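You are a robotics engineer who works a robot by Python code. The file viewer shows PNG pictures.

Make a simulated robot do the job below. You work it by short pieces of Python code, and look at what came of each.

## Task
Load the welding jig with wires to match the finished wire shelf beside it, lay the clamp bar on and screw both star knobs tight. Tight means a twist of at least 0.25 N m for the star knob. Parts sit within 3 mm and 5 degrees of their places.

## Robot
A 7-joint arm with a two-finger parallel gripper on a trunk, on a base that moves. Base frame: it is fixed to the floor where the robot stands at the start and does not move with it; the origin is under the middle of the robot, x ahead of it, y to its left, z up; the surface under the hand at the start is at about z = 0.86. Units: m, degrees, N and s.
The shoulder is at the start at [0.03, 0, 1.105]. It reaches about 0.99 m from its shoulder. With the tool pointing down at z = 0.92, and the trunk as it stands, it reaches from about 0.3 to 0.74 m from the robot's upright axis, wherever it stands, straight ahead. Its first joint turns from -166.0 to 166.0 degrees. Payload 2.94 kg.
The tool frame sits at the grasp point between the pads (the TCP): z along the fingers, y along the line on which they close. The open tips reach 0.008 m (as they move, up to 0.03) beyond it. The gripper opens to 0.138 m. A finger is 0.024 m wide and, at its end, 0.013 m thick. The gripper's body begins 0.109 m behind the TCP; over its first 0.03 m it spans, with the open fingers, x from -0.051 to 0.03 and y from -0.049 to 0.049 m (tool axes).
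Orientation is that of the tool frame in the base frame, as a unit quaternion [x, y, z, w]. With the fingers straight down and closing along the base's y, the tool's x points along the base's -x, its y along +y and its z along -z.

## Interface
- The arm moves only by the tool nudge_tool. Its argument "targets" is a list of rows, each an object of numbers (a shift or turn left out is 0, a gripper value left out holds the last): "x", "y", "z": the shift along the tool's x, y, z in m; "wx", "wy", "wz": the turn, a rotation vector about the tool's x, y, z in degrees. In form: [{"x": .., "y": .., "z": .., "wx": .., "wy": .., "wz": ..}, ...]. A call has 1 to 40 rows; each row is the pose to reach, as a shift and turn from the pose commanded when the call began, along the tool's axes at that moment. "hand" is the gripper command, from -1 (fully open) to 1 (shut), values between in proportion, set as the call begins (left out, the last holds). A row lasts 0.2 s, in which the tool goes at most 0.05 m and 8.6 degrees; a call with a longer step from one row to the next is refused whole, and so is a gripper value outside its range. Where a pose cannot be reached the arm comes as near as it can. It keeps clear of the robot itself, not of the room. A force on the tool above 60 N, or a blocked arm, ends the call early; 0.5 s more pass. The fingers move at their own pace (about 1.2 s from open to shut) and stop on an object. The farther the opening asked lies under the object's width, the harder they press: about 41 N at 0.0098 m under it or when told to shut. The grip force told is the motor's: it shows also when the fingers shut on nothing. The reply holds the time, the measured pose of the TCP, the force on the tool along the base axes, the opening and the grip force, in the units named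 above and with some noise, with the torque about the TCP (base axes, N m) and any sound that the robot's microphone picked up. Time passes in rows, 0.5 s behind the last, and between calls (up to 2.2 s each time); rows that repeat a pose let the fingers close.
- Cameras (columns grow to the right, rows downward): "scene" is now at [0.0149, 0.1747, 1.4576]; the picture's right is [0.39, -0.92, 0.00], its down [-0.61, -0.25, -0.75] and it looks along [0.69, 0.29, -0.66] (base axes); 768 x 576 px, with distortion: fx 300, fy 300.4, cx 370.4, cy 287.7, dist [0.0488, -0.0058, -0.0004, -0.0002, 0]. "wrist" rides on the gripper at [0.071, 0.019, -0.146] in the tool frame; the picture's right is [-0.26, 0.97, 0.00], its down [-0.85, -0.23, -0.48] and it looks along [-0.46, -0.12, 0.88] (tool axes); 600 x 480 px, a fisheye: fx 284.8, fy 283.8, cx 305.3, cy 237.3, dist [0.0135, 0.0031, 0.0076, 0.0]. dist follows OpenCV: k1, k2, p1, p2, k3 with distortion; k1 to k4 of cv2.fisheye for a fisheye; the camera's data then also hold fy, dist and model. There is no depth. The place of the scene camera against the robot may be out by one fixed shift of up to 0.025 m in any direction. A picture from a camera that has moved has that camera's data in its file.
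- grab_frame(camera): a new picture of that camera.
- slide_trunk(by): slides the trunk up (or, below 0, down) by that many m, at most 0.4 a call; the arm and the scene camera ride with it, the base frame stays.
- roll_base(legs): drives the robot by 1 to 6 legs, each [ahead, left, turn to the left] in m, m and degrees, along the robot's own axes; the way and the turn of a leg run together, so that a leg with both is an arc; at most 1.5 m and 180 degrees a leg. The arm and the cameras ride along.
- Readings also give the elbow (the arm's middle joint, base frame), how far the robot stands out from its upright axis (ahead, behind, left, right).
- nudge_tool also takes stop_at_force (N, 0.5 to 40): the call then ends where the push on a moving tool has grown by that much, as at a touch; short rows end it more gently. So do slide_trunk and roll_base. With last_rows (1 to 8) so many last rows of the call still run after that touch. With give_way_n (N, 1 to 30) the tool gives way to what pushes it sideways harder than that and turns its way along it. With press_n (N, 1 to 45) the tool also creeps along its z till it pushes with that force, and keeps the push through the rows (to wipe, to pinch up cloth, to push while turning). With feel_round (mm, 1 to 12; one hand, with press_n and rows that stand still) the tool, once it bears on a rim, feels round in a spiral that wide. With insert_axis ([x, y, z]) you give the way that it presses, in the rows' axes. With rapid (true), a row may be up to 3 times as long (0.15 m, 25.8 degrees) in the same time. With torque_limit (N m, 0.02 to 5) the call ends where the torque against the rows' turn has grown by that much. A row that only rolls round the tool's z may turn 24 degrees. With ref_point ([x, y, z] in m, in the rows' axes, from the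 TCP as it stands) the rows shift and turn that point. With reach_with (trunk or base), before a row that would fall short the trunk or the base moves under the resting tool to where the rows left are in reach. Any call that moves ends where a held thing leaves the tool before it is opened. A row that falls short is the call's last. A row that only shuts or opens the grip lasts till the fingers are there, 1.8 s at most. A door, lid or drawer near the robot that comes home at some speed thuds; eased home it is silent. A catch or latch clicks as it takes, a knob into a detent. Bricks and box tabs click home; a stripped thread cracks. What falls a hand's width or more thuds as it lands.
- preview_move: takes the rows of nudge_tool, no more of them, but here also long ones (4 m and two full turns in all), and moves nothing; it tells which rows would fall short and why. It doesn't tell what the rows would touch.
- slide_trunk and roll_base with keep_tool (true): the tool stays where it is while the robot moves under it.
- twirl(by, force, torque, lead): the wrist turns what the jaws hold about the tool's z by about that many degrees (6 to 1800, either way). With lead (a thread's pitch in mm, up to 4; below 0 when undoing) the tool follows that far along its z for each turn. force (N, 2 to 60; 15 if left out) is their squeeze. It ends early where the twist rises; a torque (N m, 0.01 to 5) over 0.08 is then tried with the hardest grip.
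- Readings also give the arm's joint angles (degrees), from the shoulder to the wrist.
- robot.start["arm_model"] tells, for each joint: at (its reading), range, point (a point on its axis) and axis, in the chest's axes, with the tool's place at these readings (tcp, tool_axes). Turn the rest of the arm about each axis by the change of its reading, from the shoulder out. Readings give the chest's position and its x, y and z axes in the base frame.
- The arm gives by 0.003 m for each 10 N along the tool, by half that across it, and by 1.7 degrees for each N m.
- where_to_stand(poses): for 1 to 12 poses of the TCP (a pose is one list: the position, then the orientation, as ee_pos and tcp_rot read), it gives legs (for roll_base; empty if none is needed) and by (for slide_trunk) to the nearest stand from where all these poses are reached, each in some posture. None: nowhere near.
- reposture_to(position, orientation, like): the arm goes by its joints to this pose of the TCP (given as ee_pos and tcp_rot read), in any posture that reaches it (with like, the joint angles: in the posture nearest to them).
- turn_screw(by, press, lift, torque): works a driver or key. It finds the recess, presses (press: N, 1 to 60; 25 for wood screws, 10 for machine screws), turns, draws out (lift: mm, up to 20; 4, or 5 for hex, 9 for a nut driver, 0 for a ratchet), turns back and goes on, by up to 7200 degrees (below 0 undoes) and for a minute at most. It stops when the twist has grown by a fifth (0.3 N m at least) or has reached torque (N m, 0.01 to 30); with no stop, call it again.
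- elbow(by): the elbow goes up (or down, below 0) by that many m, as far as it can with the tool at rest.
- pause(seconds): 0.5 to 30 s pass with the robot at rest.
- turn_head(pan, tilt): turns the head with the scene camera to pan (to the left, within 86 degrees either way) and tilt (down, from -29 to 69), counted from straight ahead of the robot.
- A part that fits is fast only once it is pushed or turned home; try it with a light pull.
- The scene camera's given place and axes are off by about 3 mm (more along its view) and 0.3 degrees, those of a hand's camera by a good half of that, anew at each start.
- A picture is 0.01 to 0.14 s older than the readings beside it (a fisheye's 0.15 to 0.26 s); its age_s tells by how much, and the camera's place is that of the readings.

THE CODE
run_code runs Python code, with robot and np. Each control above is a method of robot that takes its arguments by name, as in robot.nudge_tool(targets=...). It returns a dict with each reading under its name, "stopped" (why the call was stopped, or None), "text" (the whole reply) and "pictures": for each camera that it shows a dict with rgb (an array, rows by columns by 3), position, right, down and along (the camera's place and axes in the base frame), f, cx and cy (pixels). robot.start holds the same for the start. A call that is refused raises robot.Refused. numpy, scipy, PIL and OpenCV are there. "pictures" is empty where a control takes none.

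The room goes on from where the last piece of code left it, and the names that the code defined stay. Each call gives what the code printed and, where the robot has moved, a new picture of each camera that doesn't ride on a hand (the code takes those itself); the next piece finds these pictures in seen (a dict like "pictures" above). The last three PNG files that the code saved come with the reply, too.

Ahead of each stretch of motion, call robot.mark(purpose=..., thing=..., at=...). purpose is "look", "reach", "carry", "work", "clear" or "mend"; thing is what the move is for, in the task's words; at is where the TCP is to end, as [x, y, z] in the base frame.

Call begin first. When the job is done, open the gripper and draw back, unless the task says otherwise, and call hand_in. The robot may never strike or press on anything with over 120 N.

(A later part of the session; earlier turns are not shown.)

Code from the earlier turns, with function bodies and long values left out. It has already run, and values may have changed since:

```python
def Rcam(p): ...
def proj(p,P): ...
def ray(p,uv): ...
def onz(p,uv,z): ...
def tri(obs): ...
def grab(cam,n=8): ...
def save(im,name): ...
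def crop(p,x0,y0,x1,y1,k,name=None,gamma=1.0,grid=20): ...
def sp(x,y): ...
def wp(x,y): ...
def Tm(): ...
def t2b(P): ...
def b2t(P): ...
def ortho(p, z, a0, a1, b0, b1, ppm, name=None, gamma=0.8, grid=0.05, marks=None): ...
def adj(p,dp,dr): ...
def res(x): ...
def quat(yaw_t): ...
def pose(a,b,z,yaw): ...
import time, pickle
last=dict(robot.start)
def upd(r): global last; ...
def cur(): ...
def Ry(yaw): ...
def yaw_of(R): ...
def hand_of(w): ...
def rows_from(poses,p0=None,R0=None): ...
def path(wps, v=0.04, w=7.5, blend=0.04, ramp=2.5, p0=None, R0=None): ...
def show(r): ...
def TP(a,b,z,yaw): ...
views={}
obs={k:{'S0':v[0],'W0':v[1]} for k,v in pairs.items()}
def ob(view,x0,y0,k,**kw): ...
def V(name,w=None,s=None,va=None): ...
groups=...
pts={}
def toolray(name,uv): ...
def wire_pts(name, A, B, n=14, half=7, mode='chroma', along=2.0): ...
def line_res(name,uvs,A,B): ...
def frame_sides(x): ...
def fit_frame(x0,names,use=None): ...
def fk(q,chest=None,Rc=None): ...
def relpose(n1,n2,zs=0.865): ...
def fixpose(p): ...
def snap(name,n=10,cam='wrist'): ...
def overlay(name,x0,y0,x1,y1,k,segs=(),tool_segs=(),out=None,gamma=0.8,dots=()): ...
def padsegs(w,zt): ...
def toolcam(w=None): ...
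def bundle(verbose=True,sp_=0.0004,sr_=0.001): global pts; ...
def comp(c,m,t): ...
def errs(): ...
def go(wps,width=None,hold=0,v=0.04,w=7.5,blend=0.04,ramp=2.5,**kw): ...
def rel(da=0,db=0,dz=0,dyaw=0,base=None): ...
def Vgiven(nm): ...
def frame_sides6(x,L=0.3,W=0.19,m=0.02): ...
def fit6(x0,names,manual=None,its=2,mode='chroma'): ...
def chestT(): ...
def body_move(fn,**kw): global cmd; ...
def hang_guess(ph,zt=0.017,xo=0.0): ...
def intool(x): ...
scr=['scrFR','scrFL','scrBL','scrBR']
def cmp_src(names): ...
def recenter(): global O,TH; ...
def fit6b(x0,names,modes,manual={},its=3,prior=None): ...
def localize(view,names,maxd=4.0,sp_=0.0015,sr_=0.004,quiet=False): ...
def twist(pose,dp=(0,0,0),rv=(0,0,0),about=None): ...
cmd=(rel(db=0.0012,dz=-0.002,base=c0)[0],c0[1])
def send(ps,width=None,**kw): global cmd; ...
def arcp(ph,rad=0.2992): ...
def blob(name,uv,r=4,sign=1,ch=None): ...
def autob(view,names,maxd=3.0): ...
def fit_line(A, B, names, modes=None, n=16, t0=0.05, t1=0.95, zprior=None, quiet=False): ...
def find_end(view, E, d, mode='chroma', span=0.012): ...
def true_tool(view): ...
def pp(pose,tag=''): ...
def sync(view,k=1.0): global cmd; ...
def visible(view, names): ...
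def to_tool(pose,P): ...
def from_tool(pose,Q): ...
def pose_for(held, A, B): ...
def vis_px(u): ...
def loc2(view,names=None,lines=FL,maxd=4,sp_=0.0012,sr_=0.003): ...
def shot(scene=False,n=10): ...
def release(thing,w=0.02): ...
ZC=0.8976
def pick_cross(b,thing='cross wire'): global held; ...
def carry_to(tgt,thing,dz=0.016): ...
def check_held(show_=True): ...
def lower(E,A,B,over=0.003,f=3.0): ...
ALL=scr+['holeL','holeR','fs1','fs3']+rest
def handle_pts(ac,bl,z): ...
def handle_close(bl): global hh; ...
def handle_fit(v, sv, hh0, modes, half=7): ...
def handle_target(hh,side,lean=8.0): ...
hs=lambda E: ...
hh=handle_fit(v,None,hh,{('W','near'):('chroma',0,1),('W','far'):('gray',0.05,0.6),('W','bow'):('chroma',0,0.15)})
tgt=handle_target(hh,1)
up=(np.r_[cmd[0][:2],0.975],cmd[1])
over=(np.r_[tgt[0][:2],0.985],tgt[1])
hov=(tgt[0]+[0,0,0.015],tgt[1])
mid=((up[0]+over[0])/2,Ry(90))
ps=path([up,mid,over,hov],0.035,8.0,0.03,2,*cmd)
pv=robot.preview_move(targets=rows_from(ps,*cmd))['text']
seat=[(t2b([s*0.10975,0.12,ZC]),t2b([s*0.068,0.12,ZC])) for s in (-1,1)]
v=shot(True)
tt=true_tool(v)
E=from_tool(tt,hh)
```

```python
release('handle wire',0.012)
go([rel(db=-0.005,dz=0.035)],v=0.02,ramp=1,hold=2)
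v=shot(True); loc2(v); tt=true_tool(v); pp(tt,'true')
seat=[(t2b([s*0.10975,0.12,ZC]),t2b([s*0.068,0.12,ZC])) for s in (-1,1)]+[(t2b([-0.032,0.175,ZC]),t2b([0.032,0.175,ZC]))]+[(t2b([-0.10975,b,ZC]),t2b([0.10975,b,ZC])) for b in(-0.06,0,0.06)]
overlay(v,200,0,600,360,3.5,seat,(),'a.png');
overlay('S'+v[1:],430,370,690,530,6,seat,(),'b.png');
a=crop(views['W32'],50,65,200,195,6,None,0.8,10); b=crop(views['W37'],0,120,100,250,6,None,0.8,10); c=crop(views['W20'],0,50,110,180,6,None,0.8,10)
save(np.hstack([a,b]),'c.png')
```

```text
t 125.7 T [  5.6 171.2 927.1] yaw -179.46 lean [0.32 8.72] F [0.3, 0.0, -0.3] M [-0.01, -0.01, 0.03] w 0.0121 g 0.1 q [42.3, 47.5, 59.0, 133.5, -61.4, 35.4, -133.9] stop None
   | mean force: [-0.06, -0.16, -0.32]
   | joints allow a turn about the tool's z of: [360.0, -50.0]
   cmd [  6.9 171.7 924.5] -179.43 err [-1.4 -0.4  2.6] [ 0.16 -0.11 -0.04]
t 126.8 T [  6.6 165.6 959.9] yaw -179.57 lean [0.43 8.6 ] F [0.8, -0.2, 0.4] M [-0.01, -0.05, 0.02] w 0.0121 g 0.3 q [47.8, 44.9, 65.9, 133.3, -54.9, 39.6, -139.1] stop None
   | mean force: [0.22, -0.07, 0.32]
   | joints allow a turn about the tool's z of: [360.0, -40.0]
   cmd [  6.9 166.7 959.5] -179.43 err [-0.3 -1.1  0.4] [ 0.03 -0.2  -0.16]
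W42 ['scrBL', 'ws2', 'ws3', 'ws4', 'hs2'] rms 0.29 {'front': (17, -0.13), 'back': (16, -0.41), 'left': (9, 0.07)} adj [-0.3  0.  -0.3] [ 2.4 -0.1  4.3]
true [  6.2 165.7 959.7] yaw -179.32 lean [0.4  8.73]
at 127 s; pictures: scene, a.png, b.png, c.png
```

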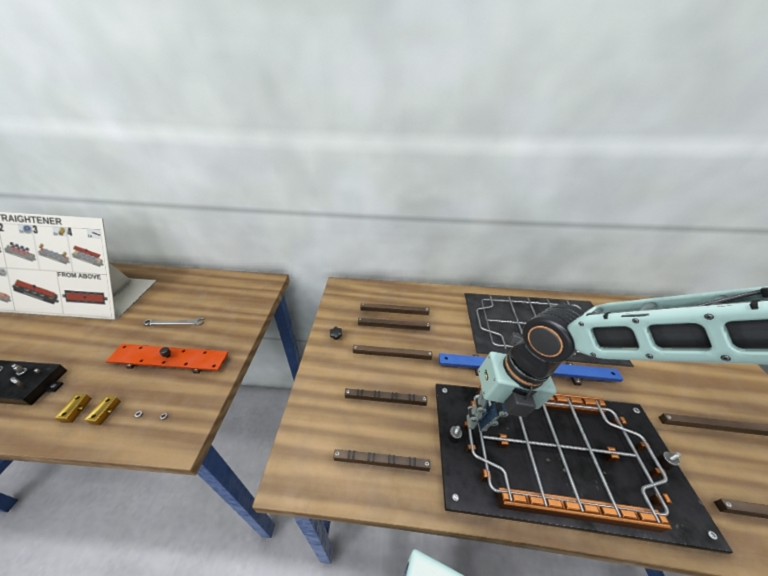

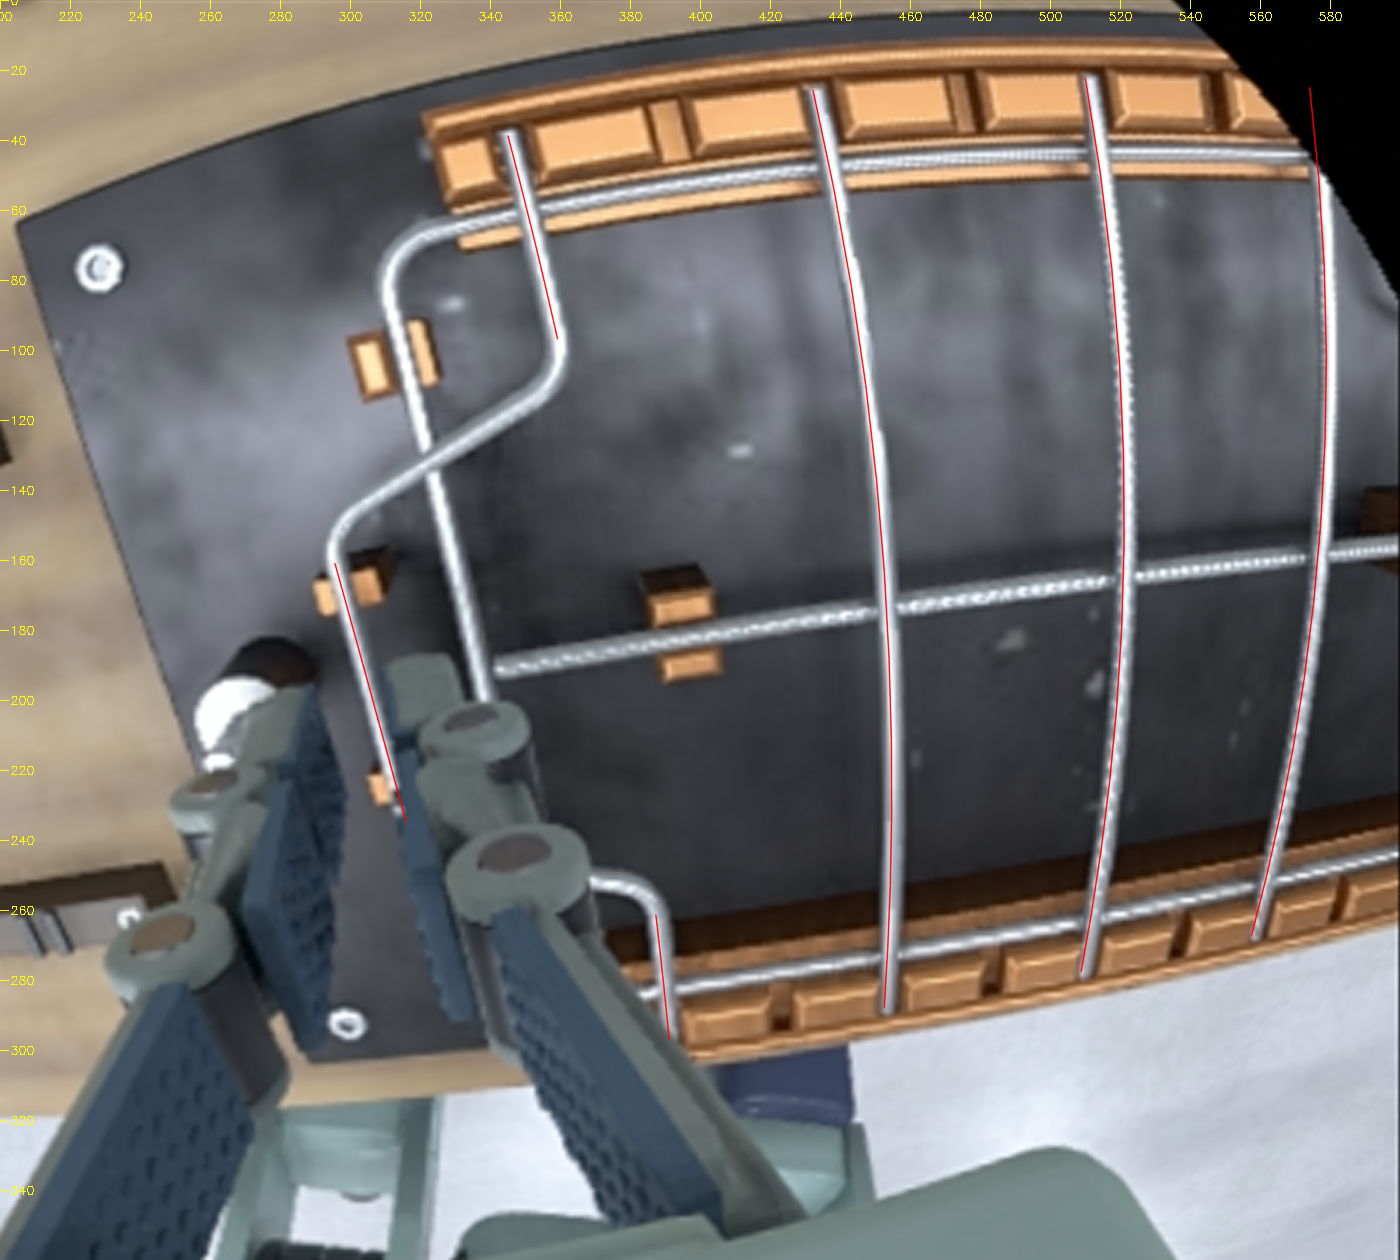

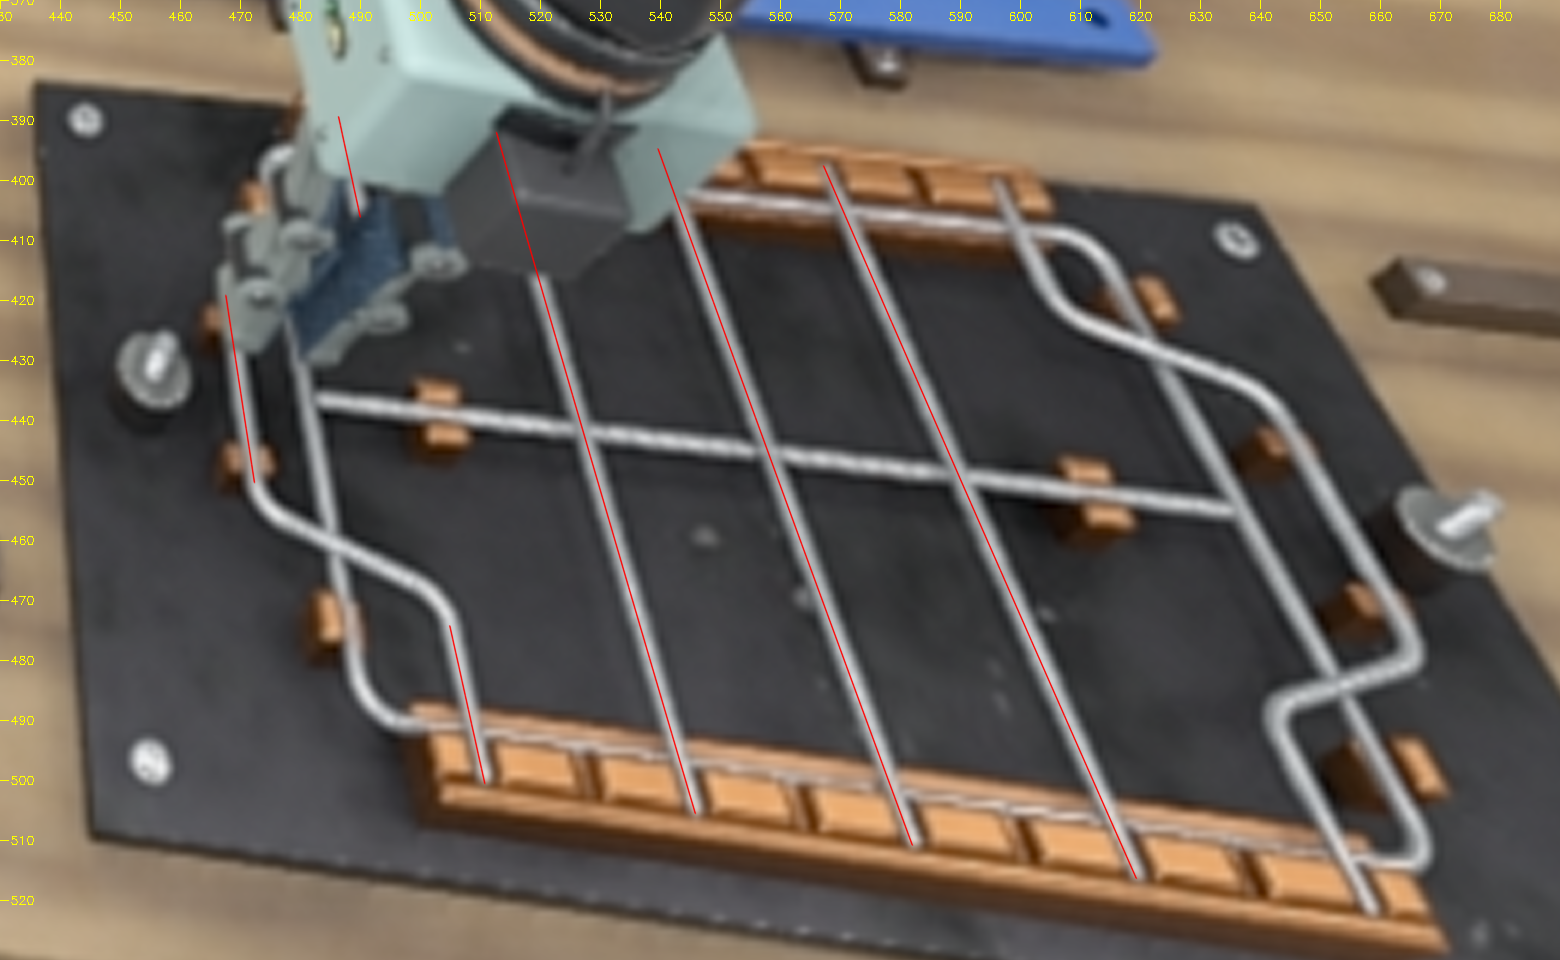

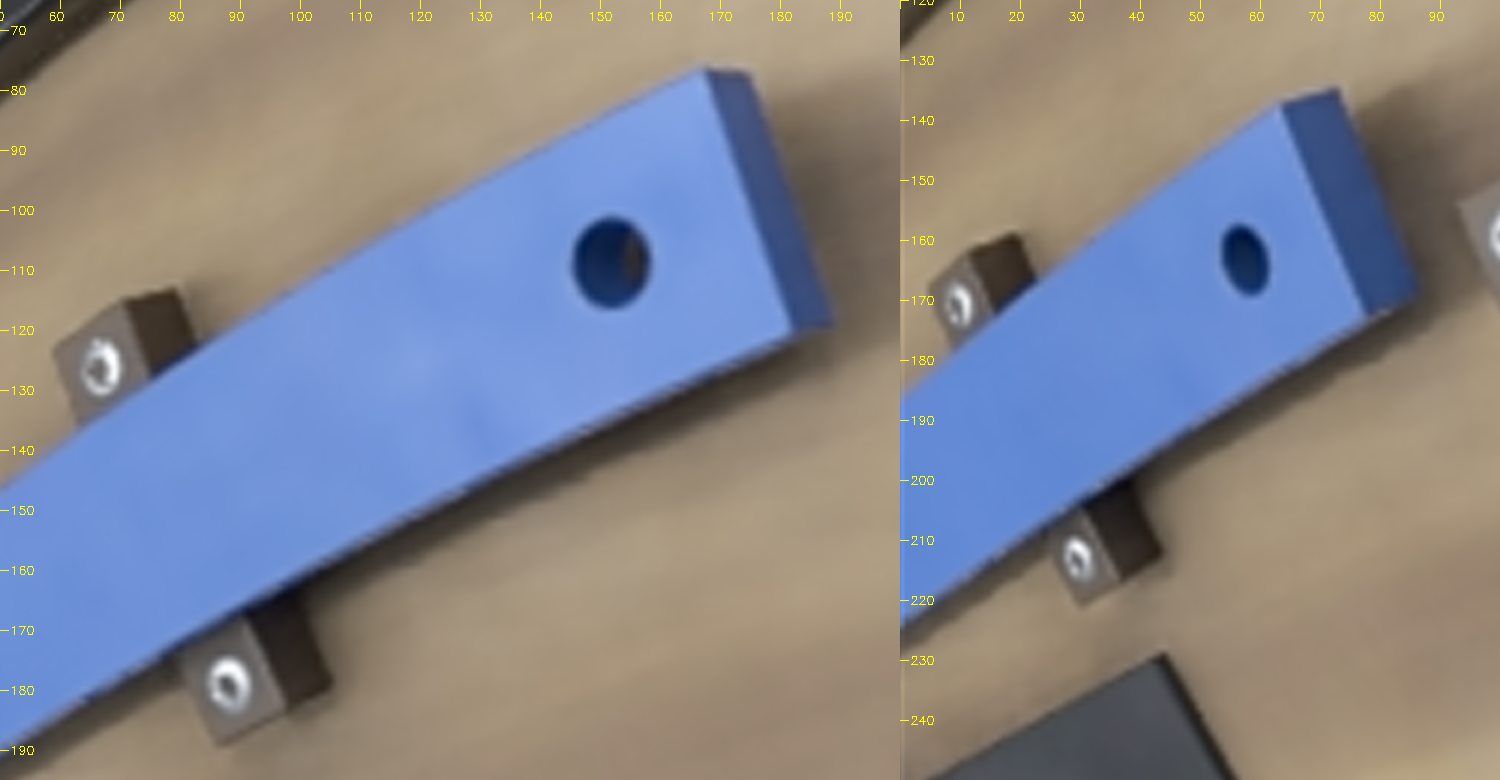

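```python
ob('W32',50,65,6,bTF=(705,68),bTB=(796,333),bBF=(750,73),bBB=(833,323),bs1=(100,369),bs2=(229,684))
ob('W37',-150,120,6,bTF=(1280,104),bTB=(1367,316),bBF=(1338,89),bBB=(1418,291),bs1=(958,304),bs2=(1077,559))
obs['bs1']['W17']=blob('W17',(427/2.5,628/2.5),4,1,2); obs['bs1']['W20']=blob('W20',(450/2.5,846/2.5),4,1,2); obs['bs1']['W23']=blob('W23',(1229/2.5,789/2.5),4,1,2)
obs['bs3']={'W20':blob('W20',(167/2.5,329/2.5),5,1,2),'W1':blob('W1',(505.1,249.8),4,1,2),'W11':blob('W11',(566/2.5,610/2.5),3,1,2),'W23':blob('W23',(744/2.5,905/2.5),4,1,2)}
obs['holeR']['W36']=(200+496/4,1408/4)
obs['tipL']['W18']=(176/2.5,717/2.5); obs['tipL']['W30']=(1287/2.5,501/2.5); obs['tipL']['W26']=(1412/2.5,479/2.5); obs['tipR']['W23']=(340/2.5,719/2.5); obs['tipR']['W26']=(229/2.5,754/2.5)
obs['kL']={'W37':(1250/2.5,304/2.5),'W17':(1268/2.5,596/2.5),'W11':(1260/2.5,531/2.5),'W32':(1476/2.5,279/2.5)}
obs['kR']={'W9':(1170/2.5,352/2.5),'W10':(1102/2.5,327/2.5),'W0':(697/2,650/2),'W2_1':(1443/2.5+1.8,797/2.5-0.1)}
keep={'S0','S10','S17','W0','W1','W9','W10','W11','W12','W14','W15','W16','W17','W18','W2_1','W6','W20','W23','W26','W30','W32','W36','W37','W39','W42'}
for k in obs:
    for vv in list(obs[k]):
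        if vv not in keep: del obs[k][vv]
obs['s4'].pop('W30',None)
for vv in keep:
    if vv[0]=='W': views[vv]['loose']=max(2.5,views[vv].get('loose',1))
groups.append(['bs1','bs2','bs3']); groups.append(['bTF','bTB','holeL']); groups.append(['bBF','bBB']); groups.append(['kL','kR'])
t0=time.time(); bundle(scr+['wR','wL','tipR','tipL','pL1','pR1','holeL','holeR','bTF','bTB','bBF','bBB','bs1','bs2','bs3','kL','kR','ws1','hs1','hs4']); print(time.time()-t0)
ortho(V('W32'),b2t(pts['holeL'])[2],0.175,0.225,0.17,0.24,14000,'a.png',grid=0.005);
ortho(V('W37'),b2t(pts['kL'])[2],0.22,0.29,0.465,0.54,14000,'b.png',grid=0.005);
a=crop(views['W2_1'],560,298,596,338,14,None,0.6,10); b=crop(views['W17'],486,216,526,256,14,None,0.6,10); c=crop(views['W32'],556,84,600,140,10,None,0.6,10); save(np.hstack([a,b,c]),'c.png')
```

```text
cost 132.5 w [-1.19  0.92  2.07 -2.74 -2.95 -1.72] sd [0.34 0.24 0.87 0.81 1.   1.1 ] s [-9.1  7.7  5.7  0.4  2.6  4.1] tips [[-0.3, -0.2], [-0.1, -0.4], [0.2, -0.0]]
S0 n 37 rms 0.20 [-0.26 -0.08  0.03  0.16  0.25 -0.42] [('VRf', [-0.1, 1.0])]
S10 n 20 rms 0.18 [ 0.19  0.05 -0.   -0.18 -0.27  0.36] []
S17 n 12 rms 0.16 [ 0.54  0.36 -0.34  0.63  0.23 -1.05] []
W0 n 39 rms 0.21 [ 0.06  0.18  0.06 -0.37 -1.89  0.65] []
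W1 n 31 rms 0.18 [ 0.75  0.03 -0.84  0.17  2.34  1.15] []
W10 n 8 rms 0.17 [ 0.03 -0.44 -0.85 -2.22  0.7   0.78] []
W11 n 28 rms 0.22 [ 0.34  0.07  0.67  1.43 -0.89 -9.3 ] []
W12 n 24 rms 0.15 [ 0.08  0.29 -0.21 -0.12 -0.55  1.24] []
W14 n 24 rms 0.14 [ 0.4   0.08  0.46  0.63 -0.27  1.21] []
W15 n 11 rms 0.21 [-0.02 -1.12  0.77  1.11  1.51 -3.05] []
W16 n 9 rms 0.10 [ 0.26  0.93 -0.02 -0.74  1.01  0.96] []
W17 n 13 rms 0.36 [-0.57 -0.81 -0.69  0.84 -1.09  1.53] [('bs1', [0.0, 1.0]), ('kL', [1.3, 0.0])]
W18 n 6 rms 0.18 [-0.26  0.23  0.95 -1.54  0.17 -0.43] []
W20 n 5 rms 0.05 [-0.29  0.37 -0.63 -0.58  0.34  1.37] []
W23 n 10 rms 0.08 [ 0.13  0.85 -1.04 -0.37  1.82  0.46] []
W26 n 9 rms 0.16 [-0.21 -0.01 -0.78  0.29 -0.54  2.63] []
W2_1 n 4 rms 0.26 [-0.88  0.28  0.22  1.25 -2.09 -0.16] []
W30 n 7 rms 0.09 [ 0.91 -0.62  0.   -0.23  0.76  0.25] []
W32 n 12 rms 0.25 [-1.27  0.23  0.56 -0.56 -0.16 -1.16] [('kL', [-1.1, -0.0])]
W36 n 3 rms 0.04 [ 0.7   0.2   0.29  0.48 -1.91 -0.02] []
W37 n 13 rms 0.09 [ 0.41  0.38 -0.71  0.07  0.39 -1.11] []
W39 n 5 rms 0.10 [-0.18 -0.33  0.22  1.05 -1.52  1.18] []
W42 n 5 rms 0.07 [-0.11 -0.12  0.2  -0.62  0.68  0.61] []
W6 n 3 rms 0.15 [-0.05 -0.48  0.53 -0.47 -0.23 -2.48] []
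W9 n 7 rms 0.11 [ 0.02 -0.34  0.15 -1.56 -0.17  0.18] []
scrFR [-109.7 -215.4  874.5] [0.4 0.4 1. ]
scrFL [-109.6  214.6  874.6] [0.4 0.4 1. ]
scrBL [110.2 214.4 874.4] [0.4 0.4 1. ]
scrBR [ 109.8 -215.7  874.5] [0.5 0.4 1. ]
wR [   0.4 -205.5  898.6] [0.6 0.5 1.2]
wL [  0.6 205.1 898.5] [0.4 0.4 1.1]
tipR [   0.4 -205.8  919.7] [0.5 0.4 1. ]
tipL [  0.6 204.5 919.6] [0.4 0.4 1. ]
pL1 [-23.4 174.6 893.8] [0.4 0.4 1.1]
pR1 [ -23.6 -175.6  893.8] [0.4 0.4 1.1]
holeL [200.4 204.4 883.2] [0.5 0.4 1. ]
holeR [ 200.1 -205.8  883.4] [0.5 0.5 1. ]
bTF [186.  221.6 883.2] [0.5 0.5 1.1]
bTB [215.3 221.6 883.3] [0.5 0.5 1.1]
bBF [186.1 221.4 872.2] [0.5 0.6 1.2]
bBB [215.2 221.1 872.2] [0.5 0.6 1.2]
bs1 [176.8 119.  870.9] [0.5 0.5 1. ]
bs2 [223.1 118.8 871. ] [0.6 0.7 1.1]
bs3 [ 176.4 -120.7  871. ] [0.6 0.4 1.1]
kL [262.3 518.6 879.4] [0.7 1.  1.3]
kR [ 362.2 -418.9  878.9] [1.2 0.7 1.3]
ws1 [-59.7 266.5 879.1] [0.4 0.4 1. ]
hs1 [215.1 246.6 879.2] [0.5 0.5 1. ]
hs4 [320.5 452.3 879.2] [0.7 0.7 1.1]
21.493834018707275
at 127 s; pictures: a.png, b.png, c.png
```

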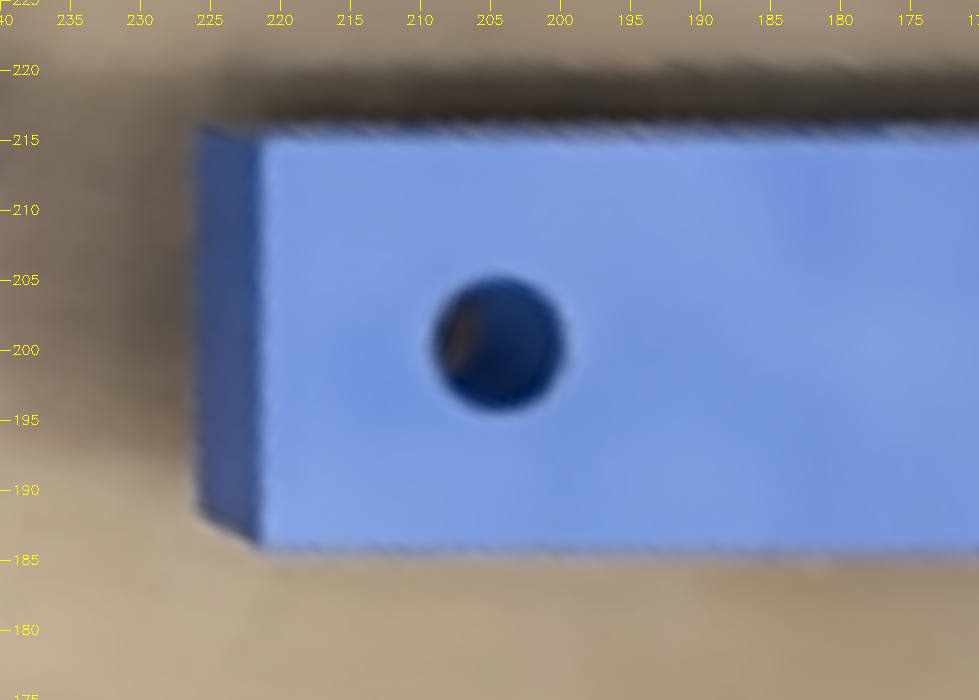

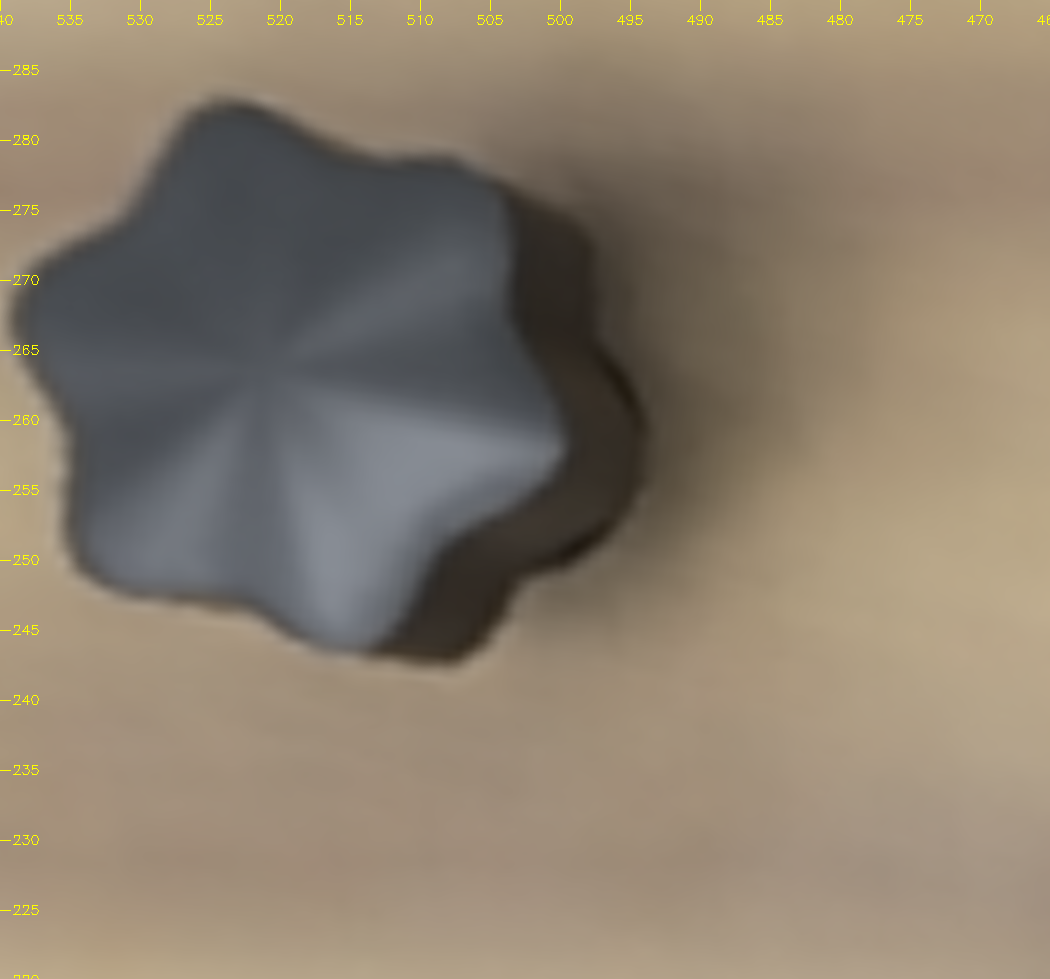

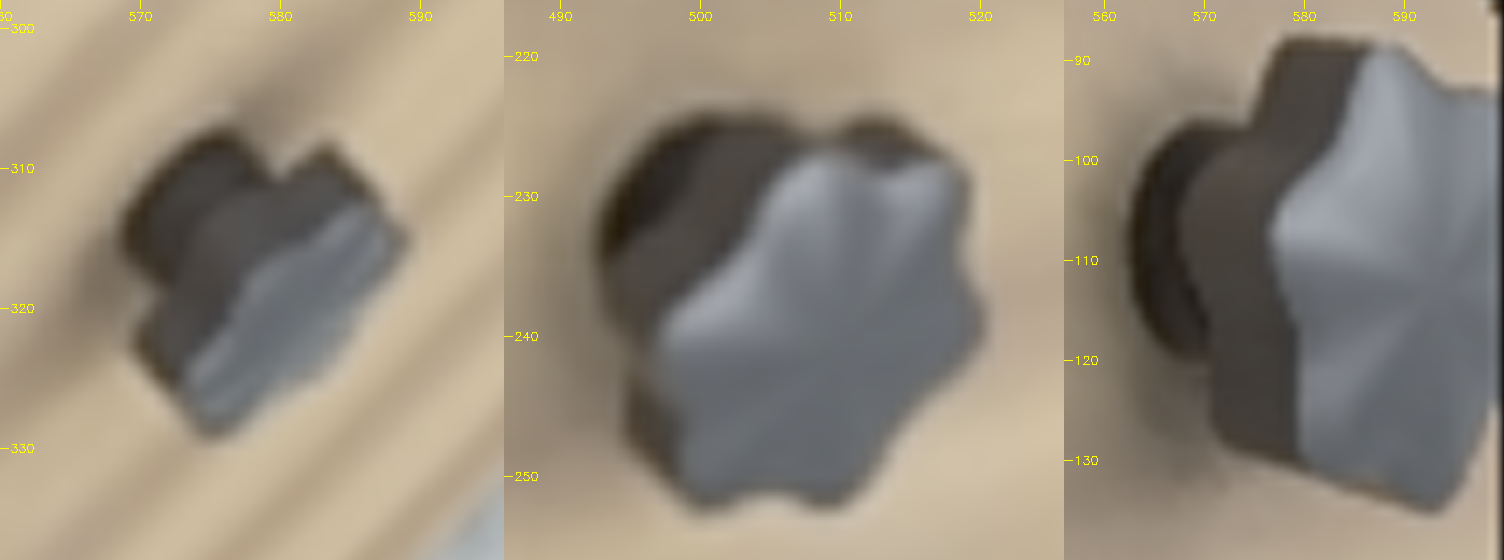

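```python
v=shot(True); print(v)
save(views[v]['rgb'],'w.png'); save(views['S'+v[1:]]['rgb'],'s.png')
pp(cmd,'cmd'); pp(cur(),'cur')
print(last['text'])
for k in pts: print(k,(b2t(pts[k])*1000).round(1))
```

```text
W43
cmd [  6.9 166.7 959.5] yaw -179.43 lean [0.21 8.57]
cur [  6.6 165.6 959.9] yaw -179.57 lean [0.43 8.6 ]
clock: 126.8
ee_pos: [0.3596, 0.5528, 0.9599]
tcp_rot: [0.986, 0.149, -0.007, -0.075]
force: [0.8, -0.2, 0.4]
mean force: [0.22, -0.07, 0.32]
ft_torque: [-0.01, -0.05, 0.02]
gripper_width: 0.0121
grip_force: 0.3
joint angles: [47.8, 44.9, 65.9, 133.3, -54.9, 39.6, -139.1]
elbow: [0.2281, 0.2879, 1.4627]
joints allow a turn about the tool's z of: [360.0, -40.0]
trunk travel left (down, up): [-0.436, 0.018]
robot x, y, heading: [-0.0023, 0.4649, 0.3]
stands out: [0.464, 0.283, 0.283, 0.283]
chest position: [-0.0012, 0.4636, 1.216]
chest axes: [[1.0, 0.002, 0.0], [-0.002, 1.0, 0.0], [0.0, 0.0, 1.0]]
head pan, tilt: [22.7, 41.3]
scrFR [-109.7 -215.4  874.5]
scrFL [-109.6  214.6  874.6]
scrBL [110.2 214.4 874.4]
scrBR [ 109.8 -215.7  874.5]
cFR [-128.2 -234.6  871.2]
cBR [ 128.2 -234.3  871.2]
cBL [128.2 232.2 871.2]
pR1 [ -23.6 -175.6  893.8]
pR2 [  24.1 -175.6  893.9]
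pL1 [-23.4 174.6 893.8]
pL2 [ 24.6 174.5 893.8]
wR [   0.4 -205.5  898.6]
wL [  0.6 205.1 898.5]
tipR [   0.4 -205.8  919.7]
tipL [  0.6 204.5 919.6]
holeL [200.4 204.4 883.2]
spot [-36.5  -8.1 871.1]
spot2 [-20.9  17.4 871.3]
spot3 [-31.7 -84.5 871.3]
barsupL [175.  117.9 872. ]
s4 [ -64.1 -179.8  871.3]
s5 [ -59.  -162.1  871.2]
s6 [-103.5 -167.1  871.2]
ledFR [ -88.9 -137.   893.1]
ledFRo [ -97.8 -137.6  893.1]
LFRi [ -63.1 -147.   890.1]
LFRtop [ -69.7 -157.5  897.7]
VRf [  -6.8 -105.   891. ]
VRb [   7.1 -105.3  891.7]
toothF1 [-104.4 -129.7  900.5]
toothF2 [-104.4 -106.3  900.4]
toothF3 [-104.5  -76.2  900.4]
s10 [  46.9 -196.5  871.2]
holeR [ 200.1 -205.8  883.4]
barsupR [ 175.9 -120.6  871.6]
LBRtop [  72.  -157.5  894.9]
ledBR [  86.2 -137.6  893.1]
fs1 [ -60.  -272.4  879. ]
fs2 [ -59.7 -488.2  879.5]
fs3 [  99.5 -272.6  879.3]
fs4 [  99.5 -488.8  879.5]
ws1 [-59.7 266.5 879.1]
ws2 [-59.6 452.4 879.1]
ws3 [ 80.1 266.3 879.4]
ws4 [ 80.2 452.2 879.2]
hs1 [215.1 246.6 879.2]
hs2 [215.3 452.3 879.2]
hs3 [320.1 246.3 879.5]
hs4 [320.5 452.3 879.2]
hs5 [384.9 246.5 879.4]
hs6 [385.7 452.2 879.4]
bTF [186.  221.6 883.2]
bTB [215.3 221.6 883.3]
bBF [186.1 221.4 872.2]
bBB [215.2 221.1 872.2]
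bs1 [176.8 119.  870.9]
bs2 [223.1 118.8 871. ]
bs3 [ 176.4 -120.7  871. ]
kL [262.3 518.6 879.4]
kR [ 362.2 -418.9  878.9]
at 127 s; pictures: w.png, s.png
```

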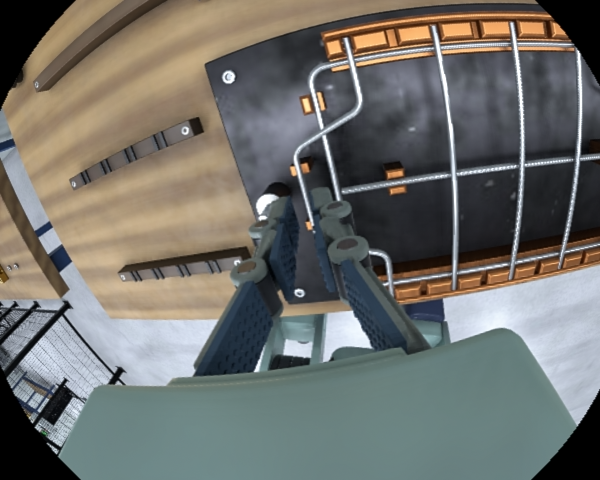

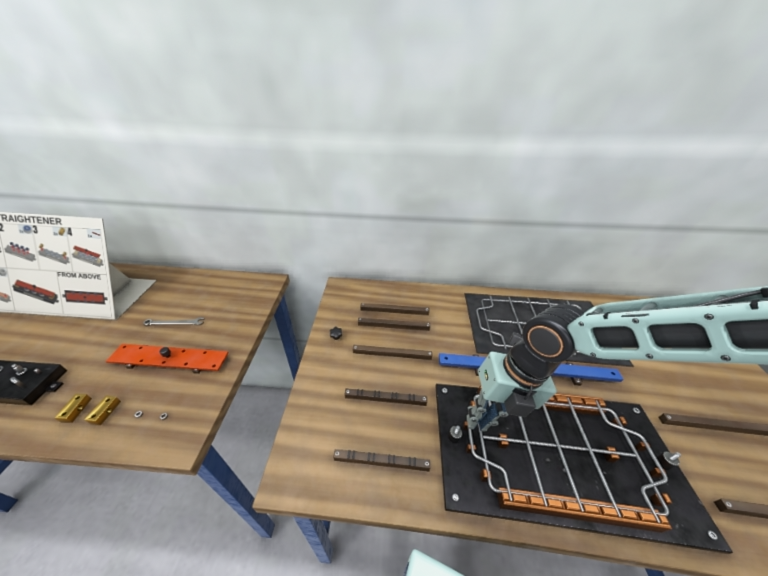

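```python
BARC=np.array([0.2003,-0.0007])
robot.mark(purpose='reach',thing='clamp bar',at=list(t2b([*BARC,0.9025])))
wps=[TP(0.06,0.12,0.975,155),TP(*BARC,0.965,90),TP(*BARC,0.925,90)]
ps=path(wps,0.04,7.5,0.03,2.5,*cmd); pv=robot.preview_move(targets=rows_from(ps,*cmd))['text']; print(len(ps),pv)
assert pv.startswith('every row')
send(ps+[ps[-1]]*3,width=0.05)
v=shot(True); loc2(v); pp(true_tool(v),'true')
save(views[v]['rgb'],'w.png'); save(views['S'+v[1:]]['rgb'],'s.png')
```

```text
16 every row is in reach
t 130.7 T [199.8  -0.4 925.5] yaw 90.04 lean [-0.18 -0.14] F [0.2, -0.1, 0.1] M [-0.01, 0.0, -0.03] w 0.05 g 0.1 q [26.0, 56.0, 37.9, 86.7, -40.5, 51.8, -81.3] stop None
   | mean force: [0.13, -0.16, 0.13]
   | joints allow a turn about the tool's z of: [320.0, -100.0]
   cmd [200.3  -0.7 925. ] 90.0 err [-0.5  0.3  0.5] [-0.14  0.18  0.04]
W44 ['scrFL'] rms 0.10 {'left': (20, -0.19)} adj [ 0.1 -0.4 -0.4] [-0.4  0.1 -0.4]
true [199.9  -0.8 925. ] yaw 90.02 lean [-0.19 -0.16]
at 131 s; pictures: scene, w.png, s.png
```

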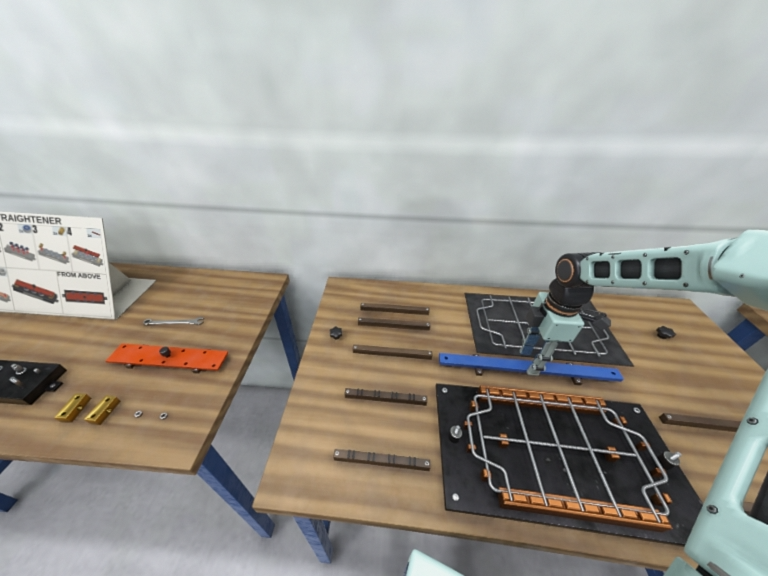

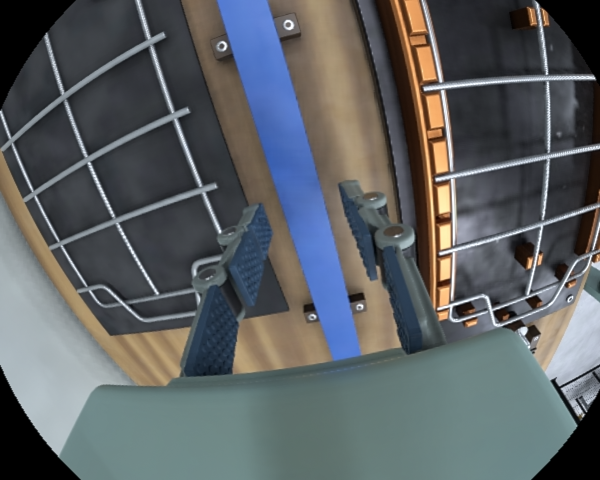

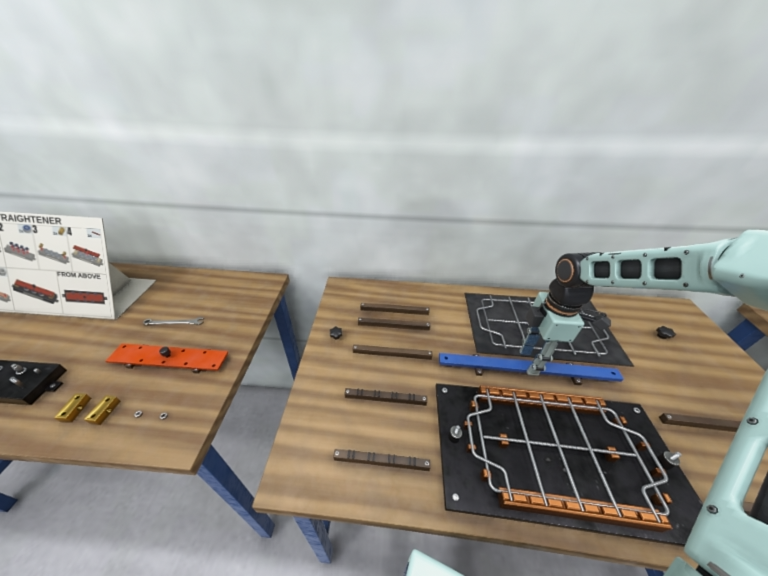

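```python
pts['bs4']=t2b([0.2231,-0.1209,0.871])
p=V(v)
for k in ['bs1','bs2','bs3','bs4','scrFL','scrBL','tipL','wL','pL1','pL2']: print(k,proj(p,pts[k]).round(1))
loc2(v,['bs1','bs2','bs3','bs4','scrFL']); pp(true_tool(v),'true')
segs=[(t2b([a,-0.13,z]),t2b([a,0.22,z])) for a in (0.1853,0.2153) for z in (0.8832,)]
overlay(v,170,0,430,370,3,segs,padsegs(0.05,0.028),'o.png',dots=[pts[k] for k in ['bs1','bs2','bs3','bs4']])
s='S'+v[1:]
o1=overlay(s,425,340,485,450,8,out=None,dots=[pts[k] for k in ['holeL','tipL','scrBL']])
o2=overlay(s,590,360,700,470,8,out=None,dots=[pts[k] for k in ['holeR','tipR','scrBR']])
save(np.hstack([o1,o2]),'s.png')
```

```text
bs1 [360.5 306.6]
bs2 [313.1 316.6]
bs3 [290.3  25.2]
bs4 [222.8  46.4]
scrFL [569.8 298.8]
scrBL [427.  351.5]
tipL [527.5 346.5]
wL [518.4 333.7]
pL1 [538.2 306.4]
pL2 [504.7 319.6]
W44 ['bs1', 'bs3', 'bs4', 'scrFL'] rms 0.35 {'left': (20, -0.41)} adj [-0.6  0.7 -0.3] [-1.5 -0.9  0.5]
true [199.2   0.1 925.1] yaw 90.07 lean [-0.13 -0.22]
at 131 s; pictures: o.png, s.png
```

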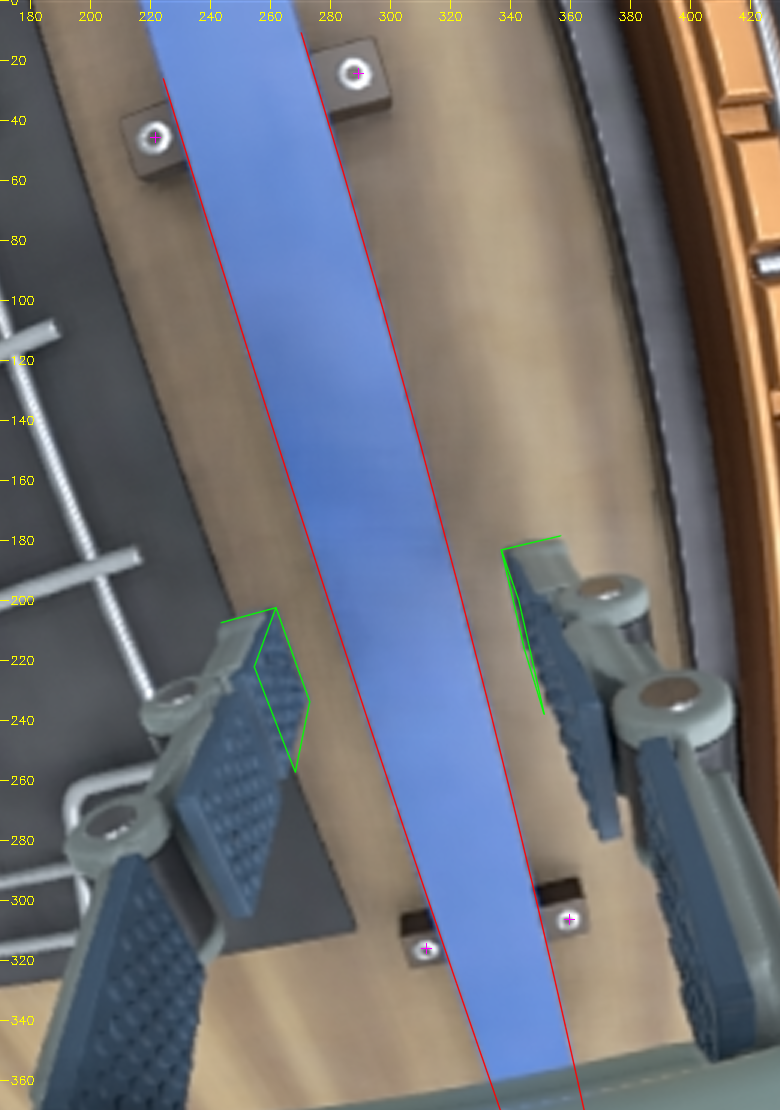

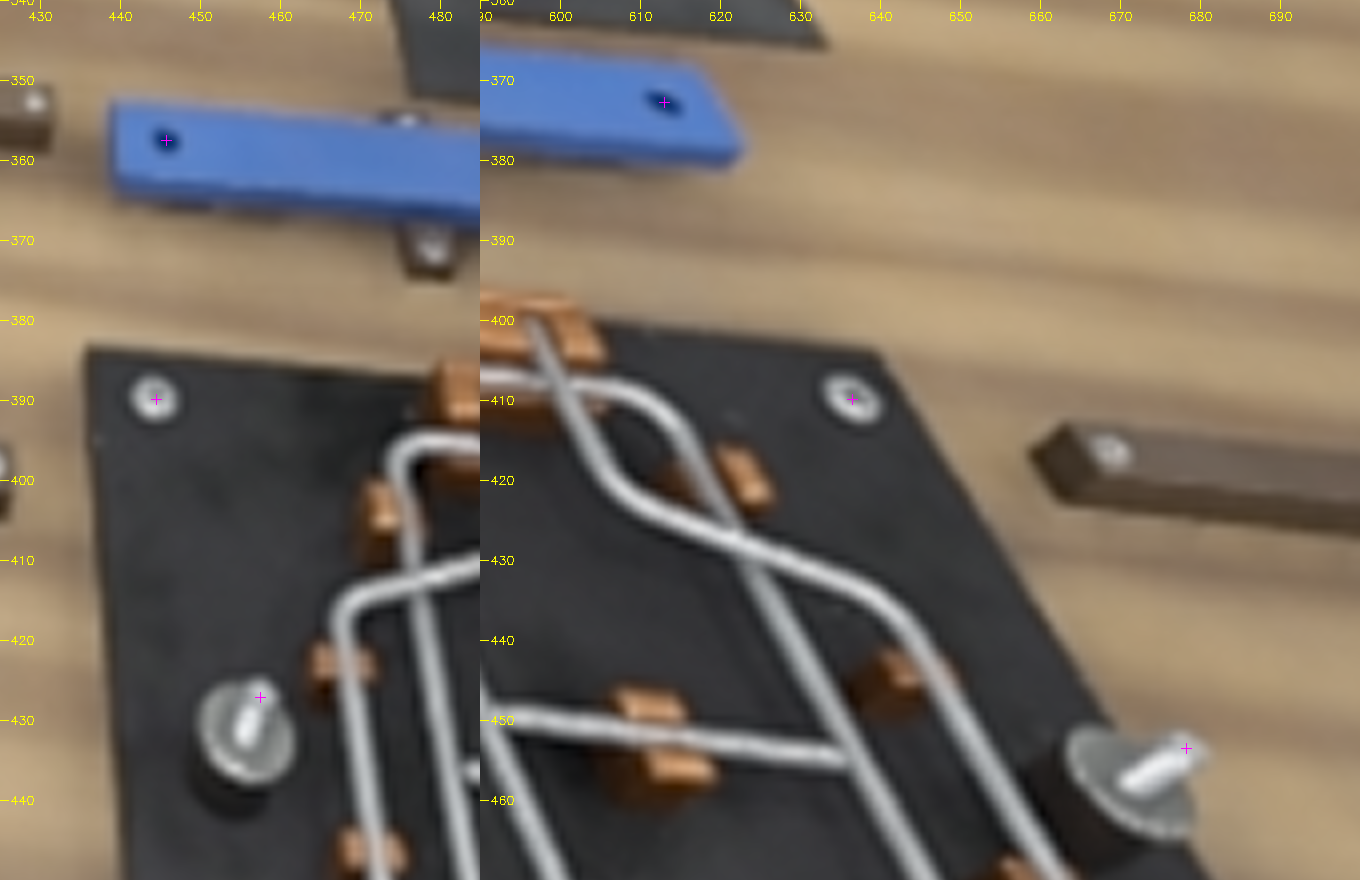

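```python
sync(v,0.6)
go([TP(*BARC,0.9028,90)],width=0.042,v=0.015,ramp=1.5)
send([cmd]*3,hand=1.0)
v=shot(True); loc2(v,['bs1','bs2','bs3','bs4','scrFL']); pp(true_tool(v),'true')
overlay(v,170,0,430,370,3,segs,padsegs(0.03,0.029),'o.png',dots=[pts[k] for k in ['bs1','bs2','bs3','bs4']])
s='S'+v[1:]
for k in ['holeL','holeR']:
    u=blob(s,proj(V(s),pts[k]),3.5,-1,2); print(k,np.round(u,2),proj(V(s),pts[k]).round(2),np.round(blob('S44',proj(V(s),pts[k]),3.5,-1,2),2))
```

```text
cmd  [200.3  -0.7 925. ] yaw 90.00 lean [0. 0.]
true [199.2   0.1 925.1] yaw 90.07 lean [-0.13 -0.22]
t 131.7 T [199.5  -0.5 903.2] yaw 90.04 lean [-0.18 -0.14] F [0.5, 0.7, 0.2] M [0.01, 0.0, 0.0] w 0.0418 g 0.4 q [25.2, 58.1, 36.5, 86.4, -41.6, 49.8, -80.7] stop None
   | joints allow a turn about the tool's z of: [320.0, -100.0]
   cmd [200.3  -0.7 902.8] 90.0 err [-0.8  0.2  0.4] [-0.14  0.18  0.04]
t 132.8 T [200.   -0.5 903.3] yaw 90.04 lean [-0.09 -0.07] F [-0.2, 0.2, 0.7] M [-0.01, -0.02, -0.03] w 0.0299 g 40.2 q [25.2, 58.1, 36.5, 86.4, -41.6, 49.7, -80.7] stop None
   | mean force: [0.78, -0.11, 0.19]
   | joints allow a turn about the tool's z of: [320.0, -100.0]
   cmd [200.3  -0.7 902.8] 90.0 err [-0.3  0.2  0.5] [-0.07  0.09  0.04]
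W45 ['bs1', 'bs3', 'bs4', 'scrFL'] rms 0.19 {'left': (13, -0.02)} adj [-1.2  0.6 -0.7] [-4.9 -3.9 -0.6]
true [199.4  -0.7 902.3] yaw 90.01 lean [ 0.13 -0.35]
holeL [445.8 357.9] [445.8  357.54] [445.75 357.58]
holeR [613.1  373.14] [613.09 372.72] [612.96 372.88]
at 133 s; pictures: scene, o.png
```

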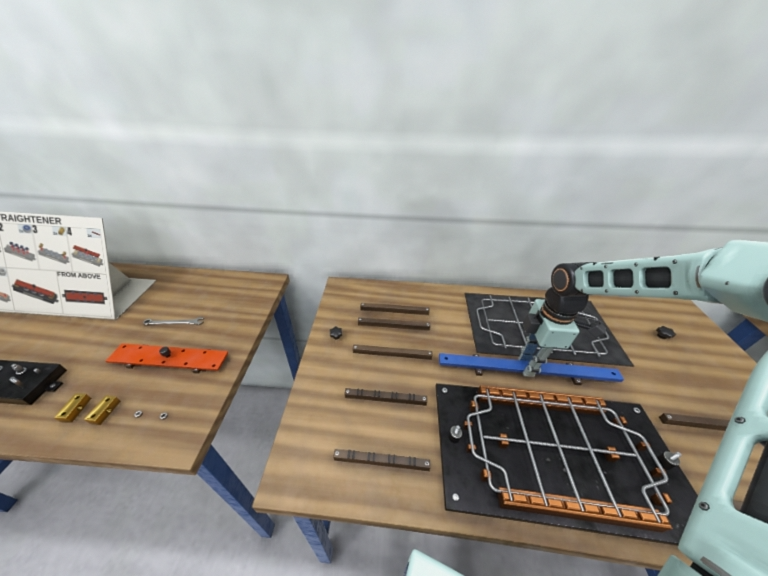

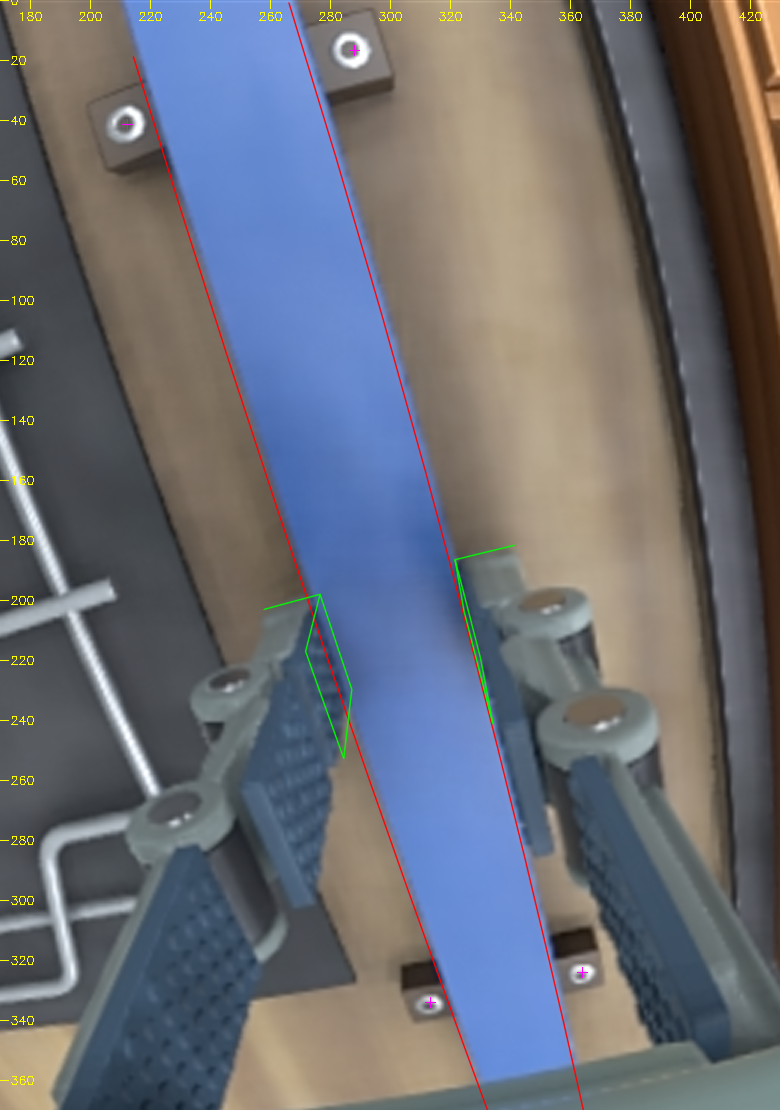

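```python
G0=cmd; Gtrue=true_tool(v); Gcur=cur()
ALL=[k for k in ALL if k not in('holeL','holeR')]
holes0=np.array([b2t(pts['holeL']),b2t(pts['holeR'])])
robot.mark(purpose='carry',thing='clamp bar',at=list(t2b([0.0004,-0.0006,0.930])))
go([rel(dz=0.025)],v=0.008,ramp=2,hold=3)
v=shot(True); s='S'+v[1:]
for k in ['holeL','holeR']:
    P=pts[k]+[0,0,0.025]
    u=blob(s,proj(V(s),P),3.5,-1,2); print(k,np.round(u,2),proj(V(s),P).round(2))
save(views[v]['rgb'],'w.png')
```

```text
t 134.7 T [201.5  -0.7 927.9] yaw 90.04 lean [-0.18 -0.14] F [0.0, -0.5, -3.6] M [0.0, 0.0, 0.01] w 0.0299 g 41.0 q [25.9, 55.6, 37.8, 86.5, -40.0, 52.2, -81.6] stop None
   | mean force: [-0.39, 0.01, -4.06]
   | joints allow a turn about the tool's z of: [320.0, -100.0]
   cmd [200.3  -0.7 927.8] 90.0 err [1.2 0.  0.1] [-0.14  0.18  0.04]
holeL [447.11 351.61] [447.35 351.86]
holeR [618.5  366.84] [618.59 367.01]
at 135 s; pictures: scene, w.png
```

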